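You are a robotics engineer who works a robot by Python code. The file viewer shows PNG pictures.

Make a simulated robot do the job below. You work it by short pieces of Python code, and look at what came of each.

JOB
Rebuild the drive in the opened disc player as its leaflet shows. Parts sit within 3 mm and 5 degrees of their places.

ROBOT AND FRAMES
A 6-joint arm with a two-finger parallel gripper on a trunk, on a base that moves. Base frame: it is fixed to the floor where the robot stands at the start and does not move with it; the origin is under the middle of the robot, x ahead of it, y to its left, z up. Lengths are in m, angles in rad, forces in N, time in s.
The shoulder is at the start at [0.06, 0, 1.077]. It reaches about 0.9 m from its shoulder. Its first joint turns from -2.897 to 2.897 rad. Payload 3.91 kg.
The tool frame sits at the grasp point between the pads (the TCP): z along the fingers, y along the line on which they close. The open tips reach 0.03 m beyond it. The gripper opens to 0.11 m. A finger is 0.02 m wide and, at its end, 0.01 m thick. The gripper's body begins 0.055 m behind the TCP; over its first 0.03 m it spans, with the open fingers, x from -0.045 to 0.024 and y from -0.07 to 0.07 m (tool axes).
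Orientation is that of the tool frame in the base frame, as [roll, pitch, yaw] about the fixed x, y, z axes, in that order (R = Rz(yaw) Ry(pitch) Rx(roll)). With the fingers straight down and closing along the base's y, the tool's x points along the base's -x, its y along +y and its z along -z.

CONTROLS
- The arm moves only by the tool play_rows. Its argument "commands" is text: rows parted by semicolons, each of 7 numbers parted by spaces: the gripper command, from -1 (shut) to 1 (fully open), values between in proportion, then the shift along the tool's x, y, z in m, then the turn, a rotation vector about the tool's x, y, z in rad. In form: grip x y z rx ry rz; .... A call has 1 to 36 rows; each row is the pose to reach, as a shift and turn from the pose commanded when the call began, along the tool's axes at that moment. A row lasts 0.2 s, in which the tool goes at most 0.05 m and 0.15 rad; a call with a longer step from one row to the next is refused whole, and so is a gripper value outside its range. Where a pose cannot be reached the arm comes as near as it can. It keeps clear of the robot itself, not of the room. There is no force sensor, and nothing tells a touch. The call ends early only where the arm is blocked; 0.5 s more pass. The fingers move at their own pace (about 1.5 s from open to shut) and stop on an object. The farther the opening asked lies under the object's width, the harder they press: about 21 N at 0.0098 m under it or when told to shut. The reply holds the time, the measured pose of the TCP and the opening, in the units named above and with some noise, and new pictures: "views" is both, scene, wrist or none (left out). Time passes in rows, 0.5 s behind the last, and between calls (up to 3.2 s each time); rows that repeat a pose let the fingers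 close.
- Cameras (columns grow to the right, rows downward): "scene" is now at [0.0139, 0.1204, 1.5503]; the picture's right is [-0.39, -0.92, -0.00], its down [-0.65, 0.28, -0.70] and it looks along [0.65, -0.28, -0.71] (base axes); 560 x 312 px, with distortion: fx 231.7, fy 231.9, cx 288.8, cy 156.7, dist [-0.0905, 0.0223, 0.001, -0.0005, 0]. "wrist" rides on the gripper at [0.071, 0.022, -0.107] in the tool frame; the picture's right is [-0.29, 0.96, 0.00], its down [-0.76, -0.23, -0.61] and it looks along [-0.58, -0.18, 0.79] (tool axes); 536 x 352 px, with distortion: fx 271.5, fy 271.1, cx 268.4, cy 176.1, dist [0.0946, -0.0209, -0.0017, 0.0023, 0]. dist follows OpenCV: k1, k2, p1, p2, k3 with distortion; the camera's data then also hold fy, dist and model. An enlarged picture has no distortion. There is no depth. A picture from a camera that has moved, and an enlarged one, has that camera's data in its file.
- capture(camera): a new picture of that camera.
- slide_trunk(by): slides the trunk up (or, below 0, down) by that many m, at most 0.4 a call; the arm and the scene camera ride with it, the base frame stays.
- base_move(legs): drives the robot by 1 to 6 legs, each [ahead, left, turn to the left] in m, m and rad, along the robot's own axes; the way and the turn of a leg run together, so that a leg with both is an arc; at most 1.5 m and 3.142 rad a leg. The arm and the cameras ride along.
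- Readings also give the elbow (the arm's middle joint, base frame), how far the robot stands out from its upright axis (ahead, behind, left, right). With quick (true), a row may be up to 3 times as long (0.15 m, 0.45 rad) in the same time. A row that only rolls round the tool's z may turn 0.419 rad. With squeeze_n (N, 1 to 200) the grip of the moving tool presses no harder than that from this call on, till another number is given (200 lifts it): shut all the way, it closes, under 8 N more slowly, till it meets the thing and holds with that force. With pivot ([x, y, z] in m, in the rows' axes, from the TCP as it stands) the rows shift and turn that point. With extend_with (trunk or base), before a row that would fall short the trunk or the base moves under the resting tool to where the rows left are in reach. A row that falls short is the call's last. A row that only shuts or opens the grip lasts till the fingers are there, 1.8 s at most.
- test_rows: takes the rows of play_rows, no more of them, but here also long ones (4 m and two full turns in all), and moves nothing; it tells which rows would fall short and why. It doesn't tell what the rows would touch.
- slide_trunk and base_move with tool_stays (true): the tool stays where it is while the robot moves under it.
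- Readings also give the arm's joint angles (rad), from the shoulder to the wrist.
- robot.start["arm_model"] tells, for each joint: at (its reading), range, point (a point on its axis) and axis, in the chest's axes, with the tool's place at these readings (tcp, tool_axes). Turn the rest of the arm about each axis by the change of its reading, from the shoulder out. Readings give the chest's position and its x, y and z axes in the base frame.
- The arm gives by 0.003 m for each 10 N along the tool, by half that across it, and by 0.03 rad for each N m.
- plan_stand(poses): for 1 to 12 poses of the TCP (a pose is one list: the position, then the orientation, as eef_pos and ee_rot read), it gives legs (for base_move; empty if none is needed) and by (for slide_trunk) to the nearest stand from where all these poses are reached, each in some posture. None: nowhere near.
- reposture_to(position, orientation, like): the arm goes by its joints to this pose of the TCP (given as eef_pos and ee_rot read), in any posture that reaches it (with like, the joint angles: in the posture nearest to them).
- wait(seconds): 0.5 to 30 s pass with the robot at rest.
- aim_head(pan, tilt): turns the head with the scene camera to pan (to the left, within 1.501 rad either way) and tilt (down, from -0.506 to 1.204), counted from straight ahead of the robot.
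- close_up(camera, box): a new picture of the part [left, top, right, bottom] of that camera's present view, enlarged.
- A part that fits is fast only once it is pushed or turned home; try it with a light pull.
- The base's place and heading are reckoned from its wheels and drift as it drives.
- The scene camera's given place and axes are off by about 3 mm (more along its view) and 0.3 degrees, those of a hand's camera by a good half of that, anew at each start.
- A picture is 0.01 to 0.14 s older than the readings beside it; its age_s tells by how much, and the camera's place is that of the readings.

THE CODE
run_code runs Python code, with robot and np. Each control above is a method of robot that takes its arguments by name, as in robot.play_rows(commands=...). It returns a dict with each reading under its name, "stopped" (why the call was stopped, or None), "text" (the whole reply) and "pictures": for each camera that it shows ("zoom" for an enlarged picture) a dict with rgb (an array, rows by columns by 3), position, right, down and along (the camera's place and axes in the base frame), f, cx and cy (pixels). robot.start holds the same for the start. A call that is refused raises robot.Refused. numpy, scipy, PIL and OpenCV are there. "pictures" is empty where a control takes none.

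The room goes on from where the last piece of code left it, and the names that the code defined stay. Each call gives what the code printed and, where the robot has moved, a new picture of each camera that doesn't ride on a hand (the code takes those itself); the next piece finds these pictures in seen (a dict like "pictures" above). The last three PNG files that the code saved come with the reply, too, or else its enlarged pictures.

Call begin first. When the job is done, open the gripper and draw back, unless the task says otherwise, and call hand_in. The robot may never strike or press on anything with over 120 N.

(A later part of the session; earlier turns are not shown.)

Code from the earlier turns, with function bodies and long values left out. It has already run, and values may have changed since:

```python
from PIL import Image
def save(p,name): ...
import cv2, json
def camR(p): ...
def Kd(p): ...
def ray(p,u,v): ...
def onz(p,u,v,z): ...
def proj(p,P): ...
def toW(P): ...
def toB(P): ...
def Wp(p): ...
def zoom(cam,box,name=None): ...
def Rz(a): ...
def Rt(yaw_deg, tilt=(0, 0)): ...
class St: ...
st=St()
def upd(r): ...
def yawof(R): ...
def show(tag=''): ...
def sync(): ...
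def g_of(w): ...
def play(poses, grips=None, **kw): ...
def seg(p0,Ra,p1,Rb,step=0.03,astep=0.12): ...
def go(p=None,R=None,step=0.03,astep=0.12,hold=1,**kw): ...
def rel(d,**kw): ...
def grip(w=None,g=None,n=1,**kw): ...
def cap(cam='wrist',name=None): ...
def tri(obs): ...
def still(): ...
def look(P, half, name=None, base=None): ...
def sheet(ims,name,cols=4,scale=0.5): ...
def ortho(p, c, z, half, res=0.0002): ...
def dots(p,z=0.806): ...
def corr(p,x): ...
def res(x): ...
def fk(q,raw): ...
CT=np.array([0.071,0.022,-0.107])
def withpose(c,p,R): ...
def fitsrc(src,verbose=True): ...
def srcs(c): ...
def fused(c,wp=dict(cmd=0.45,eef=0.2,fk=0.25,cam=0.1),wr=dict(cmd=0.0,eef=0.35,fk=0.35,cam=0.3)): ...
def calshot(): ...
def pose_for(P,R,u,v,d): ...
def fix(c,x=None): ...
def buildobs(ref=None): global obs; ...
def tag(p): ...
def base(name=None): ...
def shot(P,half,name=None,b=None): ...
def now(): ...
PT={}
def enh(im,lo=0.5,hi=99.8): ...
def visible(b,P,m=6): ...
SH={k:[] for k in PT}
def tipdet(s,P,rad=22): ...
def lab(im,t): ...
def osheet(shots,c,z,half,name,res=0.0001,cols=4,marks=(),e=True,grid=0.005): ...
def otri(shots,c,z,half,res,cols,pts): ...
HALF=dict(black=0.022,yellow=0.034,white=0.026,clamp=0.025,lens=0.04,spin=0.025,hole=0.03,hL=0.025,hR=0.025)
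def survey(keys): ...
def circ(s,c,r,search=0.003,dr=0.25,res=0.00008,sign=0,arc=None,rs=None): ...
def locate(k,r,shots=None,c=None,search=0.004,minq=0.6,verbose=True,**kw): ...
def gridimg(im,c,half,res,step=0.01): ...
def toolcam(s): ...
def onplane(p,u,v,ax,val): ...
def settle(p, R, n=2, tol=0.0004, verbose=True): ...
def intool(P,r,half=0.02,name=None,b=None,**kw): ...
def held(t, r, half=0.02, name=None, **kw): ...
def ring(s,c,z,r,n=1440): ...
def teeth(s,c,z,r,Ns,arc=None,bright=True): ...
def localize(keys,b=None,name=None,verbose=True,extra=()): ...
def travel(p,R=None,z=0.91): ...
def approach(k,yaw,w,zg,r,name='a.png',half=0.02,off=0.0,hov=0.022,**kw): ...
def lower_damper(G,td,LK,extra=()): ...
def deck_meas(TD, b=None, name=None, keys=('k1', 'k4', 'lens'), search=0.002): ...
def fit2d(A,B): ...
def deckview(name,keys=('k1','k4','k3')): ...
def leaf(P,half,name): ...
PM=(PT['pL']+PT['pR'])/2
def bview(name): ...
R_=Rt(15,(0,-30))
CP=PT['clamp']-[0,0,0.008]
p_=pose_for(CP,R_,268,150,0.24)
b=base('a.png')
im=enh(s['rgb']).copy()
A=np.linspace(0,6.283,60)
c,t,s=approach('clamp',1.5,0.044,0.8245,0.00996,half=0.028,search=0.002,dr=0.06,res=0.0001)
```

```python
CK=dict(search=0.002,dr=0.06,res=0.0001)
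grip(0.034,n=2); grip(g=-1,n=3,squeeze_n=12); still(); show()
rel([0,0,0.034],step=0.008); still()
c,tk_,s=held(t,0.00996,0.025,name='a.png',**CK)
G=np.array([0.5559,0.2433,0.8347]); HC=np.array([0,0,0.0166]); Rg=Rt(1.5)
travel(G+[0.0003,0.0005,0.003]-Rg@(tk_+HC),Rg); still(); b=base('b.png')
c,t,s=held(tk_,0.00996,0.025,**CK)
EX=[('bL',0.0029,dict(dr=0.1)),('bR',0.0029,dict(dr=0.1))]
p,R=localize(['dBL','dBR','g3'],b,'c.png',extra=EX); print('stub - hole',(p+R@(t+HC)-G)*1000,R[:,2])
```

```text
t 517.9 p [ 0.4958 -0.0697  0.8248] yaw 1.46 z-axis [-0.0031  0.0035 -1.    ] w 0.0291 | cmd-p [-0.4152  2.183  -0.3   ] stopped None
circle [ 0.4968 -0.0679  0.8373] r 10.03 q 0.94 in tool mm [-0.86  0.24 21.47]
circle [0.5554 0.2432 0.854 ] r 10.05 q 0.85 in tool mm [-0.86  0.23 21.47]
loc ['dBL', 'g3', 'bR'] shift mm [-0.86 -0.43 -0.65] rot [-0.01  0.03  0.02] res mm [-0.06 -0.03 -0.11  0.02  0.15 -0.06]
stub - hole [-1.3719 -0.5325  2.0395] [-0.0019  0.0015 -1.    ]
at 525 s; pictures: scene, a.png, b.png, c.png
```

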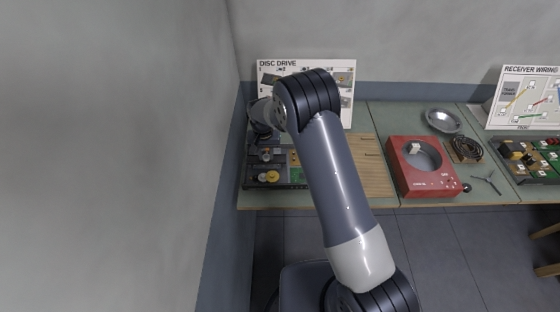

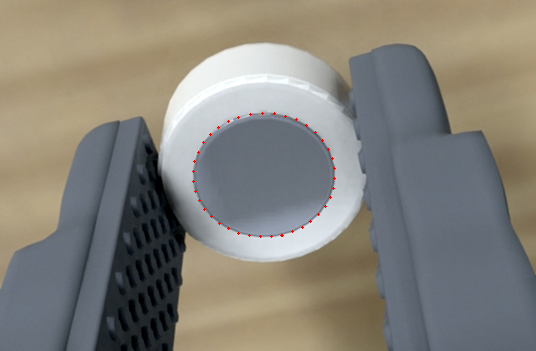

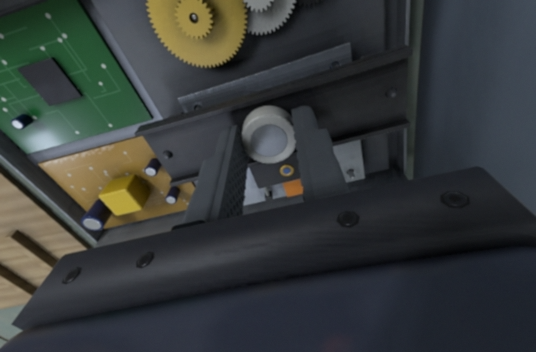

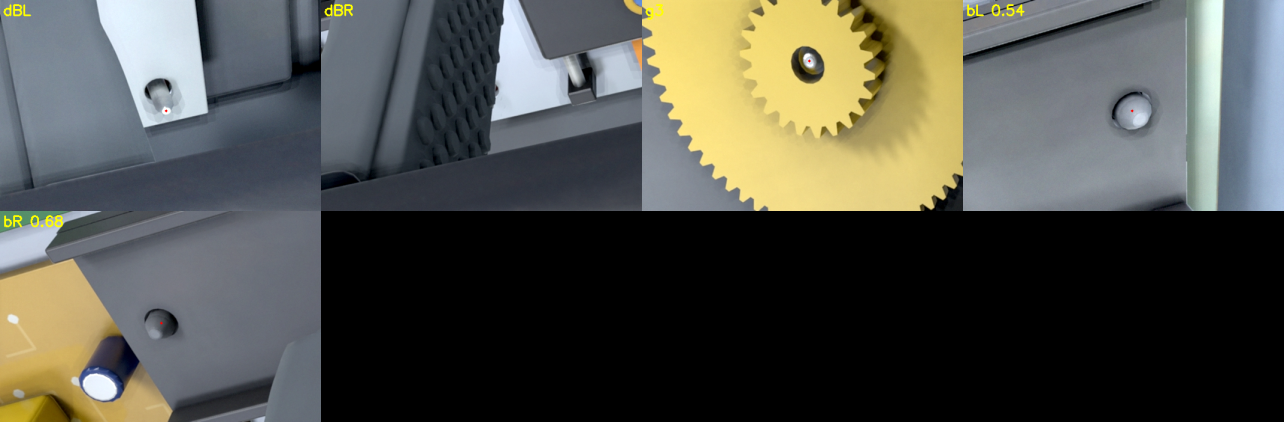

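```python
rel([0.0012,0.0005,0],hold=2); still()
p,R=localize(['dBL','g3'],extra=EX); e=p+R@(tk_+HC)-G; print('stub - hole',e*1000)
rel([-e[0]*0.7,-e[1]*0.7,-0.0012],hold=2); still()
p,R=localize(['dBL','g3'],extra=EX); e=p+R@(tk_+HC)-G; print('stub - hole',e*1000)
```

```text
loc ['dBL', 'g3', 'bR'] shift mm [-0.88 -0.51 -0.39] rot [ 0.    0.02 -0.01] res mm [-0.07  0.02 -0.09 -0.    0.13 -0.09]
stub - hole [ 0.2056 -0.0464  2.2546]
loc ['dBL', 'g3', 'bR'] shift mm [-0.73 -0.46 -0.5 ] rot [-0.    0.03  0.01] res mm [-0.06 -0.01 -0.1   0.01  0.14 -0.07]
stub - hole [ 0.0439 -0.1476  1.1836]
at 528 s; pictures: scene, 1179_zoom.png, 1180_zoom.png, 1181_zoom.png
```

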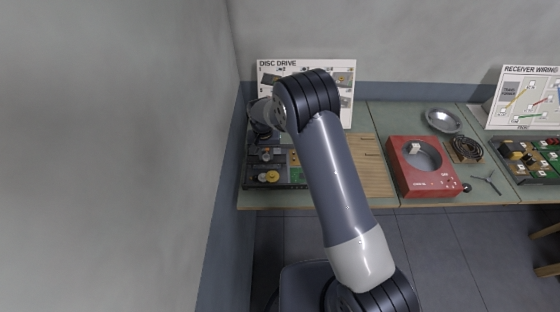

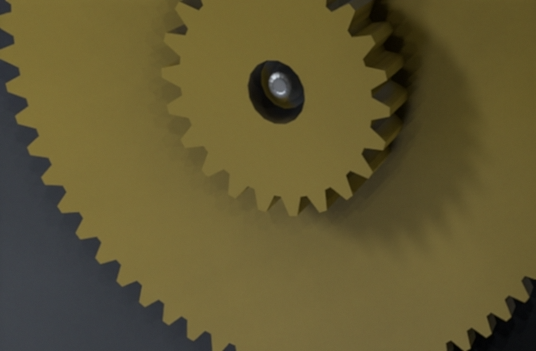

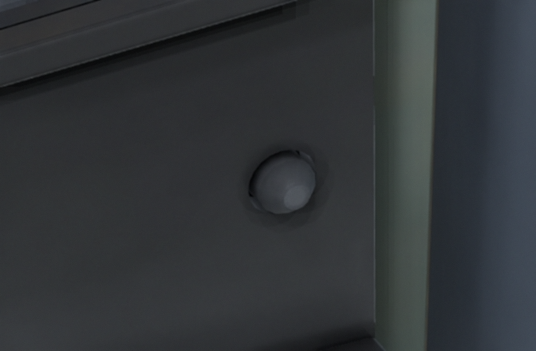

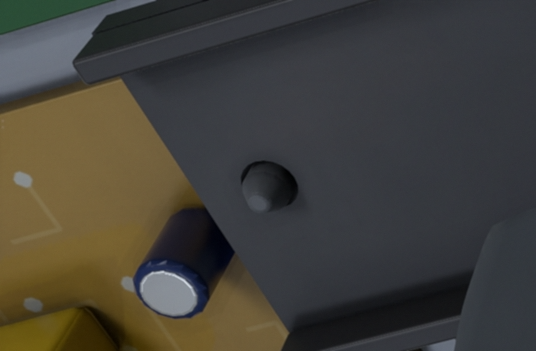

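```python
rel([0,0.0001,-0.0037],step=0.001,hold=2); still(); show()
c,t,s=held(tk_,0.00996,0.025,name='a.png',**CK)
p,R=localize(['dBL','g3'],extra=EX); e=p+R@(tk_+HC)-G; print('stub - hole',e*1000)
if np.linalg.norm(t-tk_)<0.0003 and e[2]<-0.0018:
    rel([0,0,-0.0030],step=0.001,hold=2); still(); show()
    c,t,s=held(tk_,0.00996,0.025,name='b.png',**CK)
    p,R=localize(['dBL','g3'],extra=EX); e=p+R@(tk_+HC)-G; print('stub - hole',e*1000)
```

```text
t 529.6 p [0.5562 0.2426 0.8706] yaw 1.46 z-axis [-0.0031  0.0025 -1.    ] w 0.0291 | cmd-p [0.1868 1.5718 0.267 ] stopped None
circle [0.557  0.2442 0.8494] r 10.05 q 0.86 in tool mm [-0.86  0.23 21.47]
loc ['dBL', 'g3', 'bR'] shift mm [-0.66 -0.49 -0.6 ] rot [-0.    0.03  0.  ] res mm [-0.08 -0.01 -0.08  0.01  0.13 -0.06]
stub - hole [ 0.3818  0.4206 -2.4997]
 t 531.2 p [0.5573 0.2416 0.868 ] yaw 1.46 z-axis [-0.0031  0.0025 -1.    ] w 0.0291 | cmd-p [-0.9254  2.5981 -0.133 ] stopped None
circle [0.5574 0.2437 0.8465] r 10.05 q 0.86 in tool mm [-0.86  0.23 21.47]
loc ['dBL', 'g3', 'bR'] shift mm [-0.49 -0.28 -0.09] rot [-0.    0.01  0.01] res mm [-0.03  0.01 -0.1  -0.02  0.1  -0.02]
stub - hole [ 0.9152  0.2096 -4.8735]
at 531 s; pictures: scene, a.png, b.png
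```

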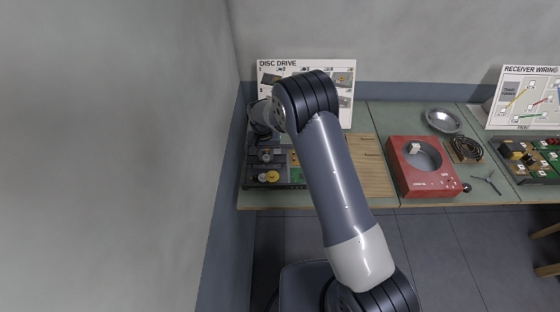

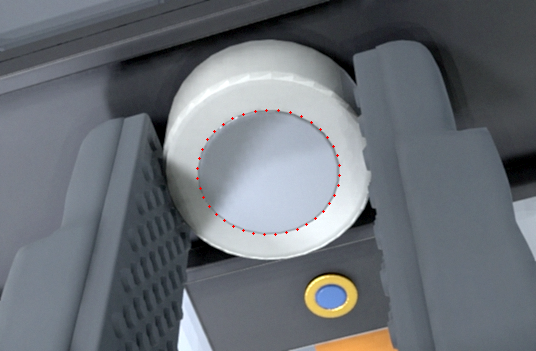

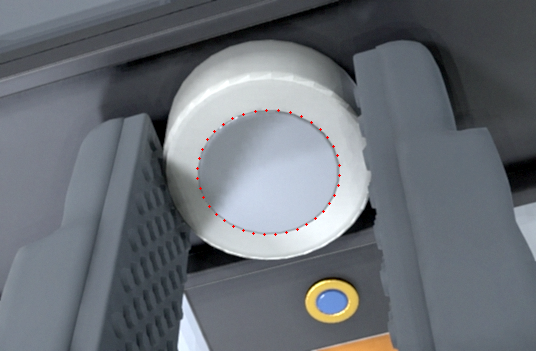

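```python
grip(0.038,n=3); rel([0,0,0.025],step=0.005); go([0.556,0.24,0.94],step=0.015); grip(0.10)
PT['clF']=np.array([0.5565,0.2435,0.8465]); SH['clF']=[]; HALF['clF']=0.025; HALF['lensF']=0.016
FK=['clF','lensF','bL','bR','g1','g2','g3','dBL','dBR']
for k in FK: SH[k]=[]
for p_,R_ in (([0.53,0.235,0.95],Rt(0)),([0.53,0.25,0.94],Rt(90)),([0.57,0.23,0.95],Rt(160)),([0.55,0.22,0.94],Rt(70)),([0.53,0.21,0.94],Rt(-60))):
    go(p_,R_,astep=0.14); still(); survey(FK)
print({k:len(SH[k]) for k in FK})
locate('clF',0.00996,**CK); locate('lensF',0.0048,search=0.002,dr=0.1)
for k in('g1','g2','g3'):
    try: locate(k,0.00235,c=PT[k]+[0,0,0.0013],search=0.001,dr=0.08,minq=0.45)
    except Exception as e: print(k,e)
for k in('bL','bR'):
    try: locate(k,0.0029,search=0.001,dr=0.1,minq=0.35)
    except Exception as e: print(k,e)
go([0.56,0.22,1.0],Rt(15)); still(); b=base(); s=shot([0.55,0.235,0.815],0.10,None,b)
Image.fromarray(cv2.resize(enh(s['rgb'])[::-1,::-1],None,fx=2,fy=2,interpolation=cv2.INTER_CUBIC)).save('a.png')
sheet([enh(s['rgb']) for s in SH['clF']],'b.png',3,0.8)
```

```text
{'clF': 5, 'lensF': 5, 'bL': 4, 'bR': 4, 'g1': 3, 'g2': 4, 'g3': 5, 'dBL': 4, 'dBR': 4}
clF [0.5564 0.2438 0.8473] r 9.96 views [0, 1, 2, 3, 4] err [0.48 0.07 0.35 0.13 0.2 ]
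lensF [0.5983 0.2445 0.8241] r 4.85 views [0, 1, 2, 3, 4] err [0.49 0.04 0.34 0.07 0.36]
g1 [0.4929 0.2813 0.8111] r 2.27 views [0, 1] err [0.12 0.12]
g2 [0.4933 0.2541 0.8153] r 2.31 views [0, 1, 2, 3] err [0.49 0.08 0.37 0.15]
g3 [0.4948 0.2195 0.82  ] r 2.30 views [0, 1, 2, 3, 4] err [0.5  0.07 0.34 0.14 0.2 ]
bL [0.554  0.3116 0.8356] r 2.85 views [0, 1, 2, 3] err [0.23 0.38 0.06 0.23]
bR [0.5577 0.1756 0.8352] r 2.94 views [0, 1, 2, 3] err [0.37 0.27 0.16 0.18]
at 554 s; pictures: scene, a.png, b.png
```

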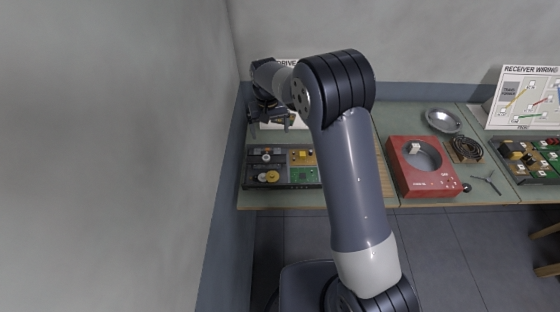

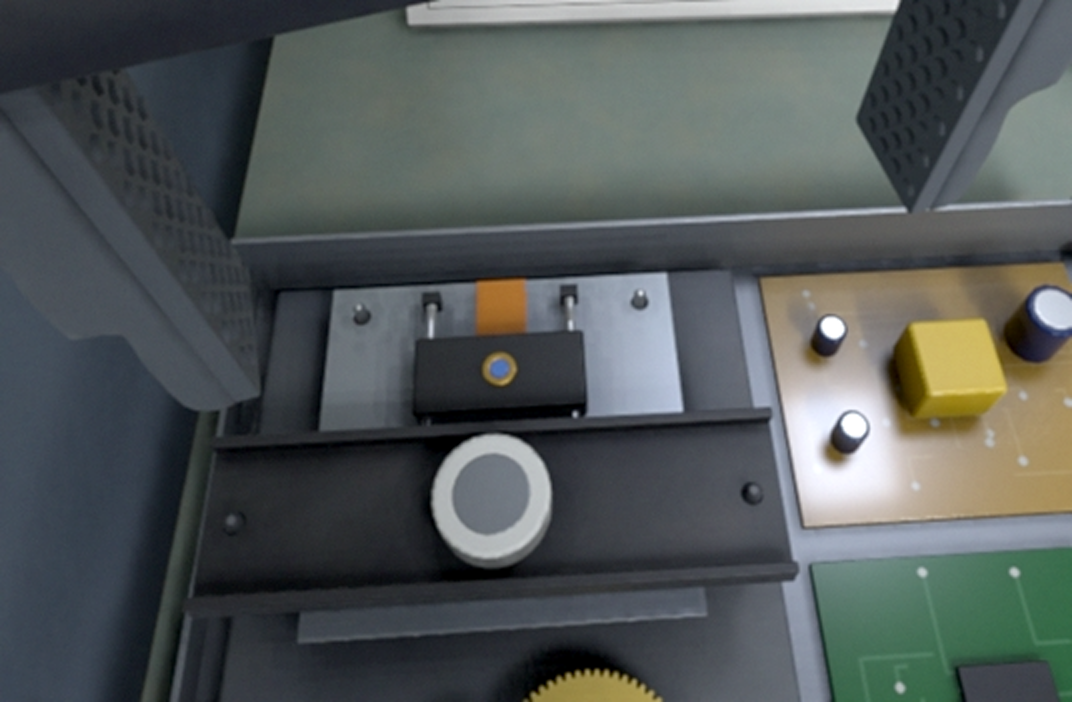

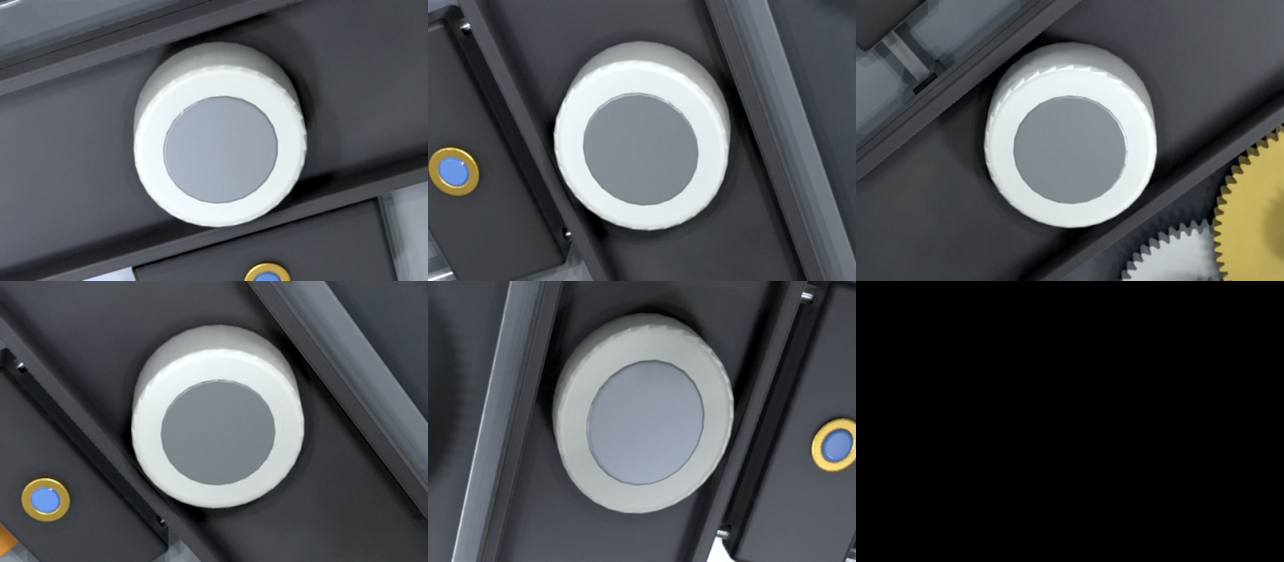

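```python
grip(g=1,n=2); go([0.45,0.05,1.08],Rt(0)); go([0.36,-0.18,1.10],Rt(0)); upd(robot.wait(seconds=3)); show()
z=zoom('scene',[236,138,326,194]); Image.fromarray(cv2.resize(z['rgb'],None,fx=2,fy=2,interpolation=cv2.INTER_CUBIC)).save('a.png')
zoom('scene',[230,52,490,212],'b.png')
```

```text
t 563.2 p [ 0.3606 -0.1813  1.0986] yaw -0.26 z-axis [ 0.003   0.0026 -1.    ] w 0.1101 | cmd-p [-0.6341  1.3384  1.4   ] stopped None
at 563 s; pictures: scene, a.png, b.png
```

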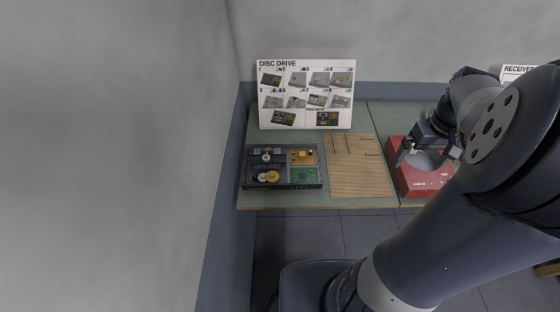

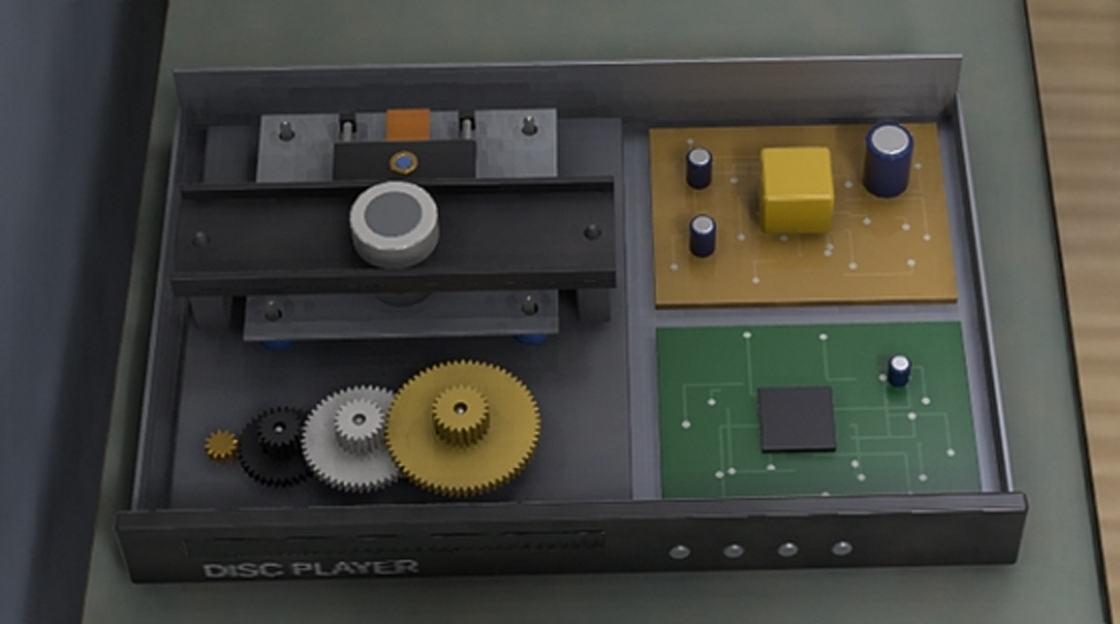

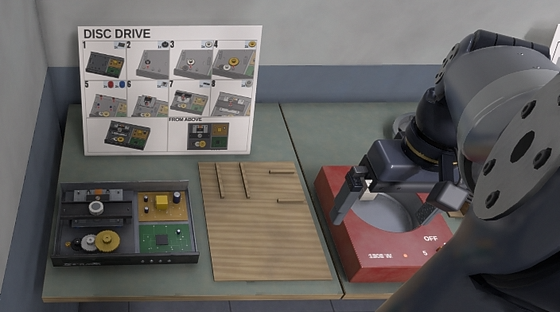

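Request:
hand_in()

```text
Handed in.
```

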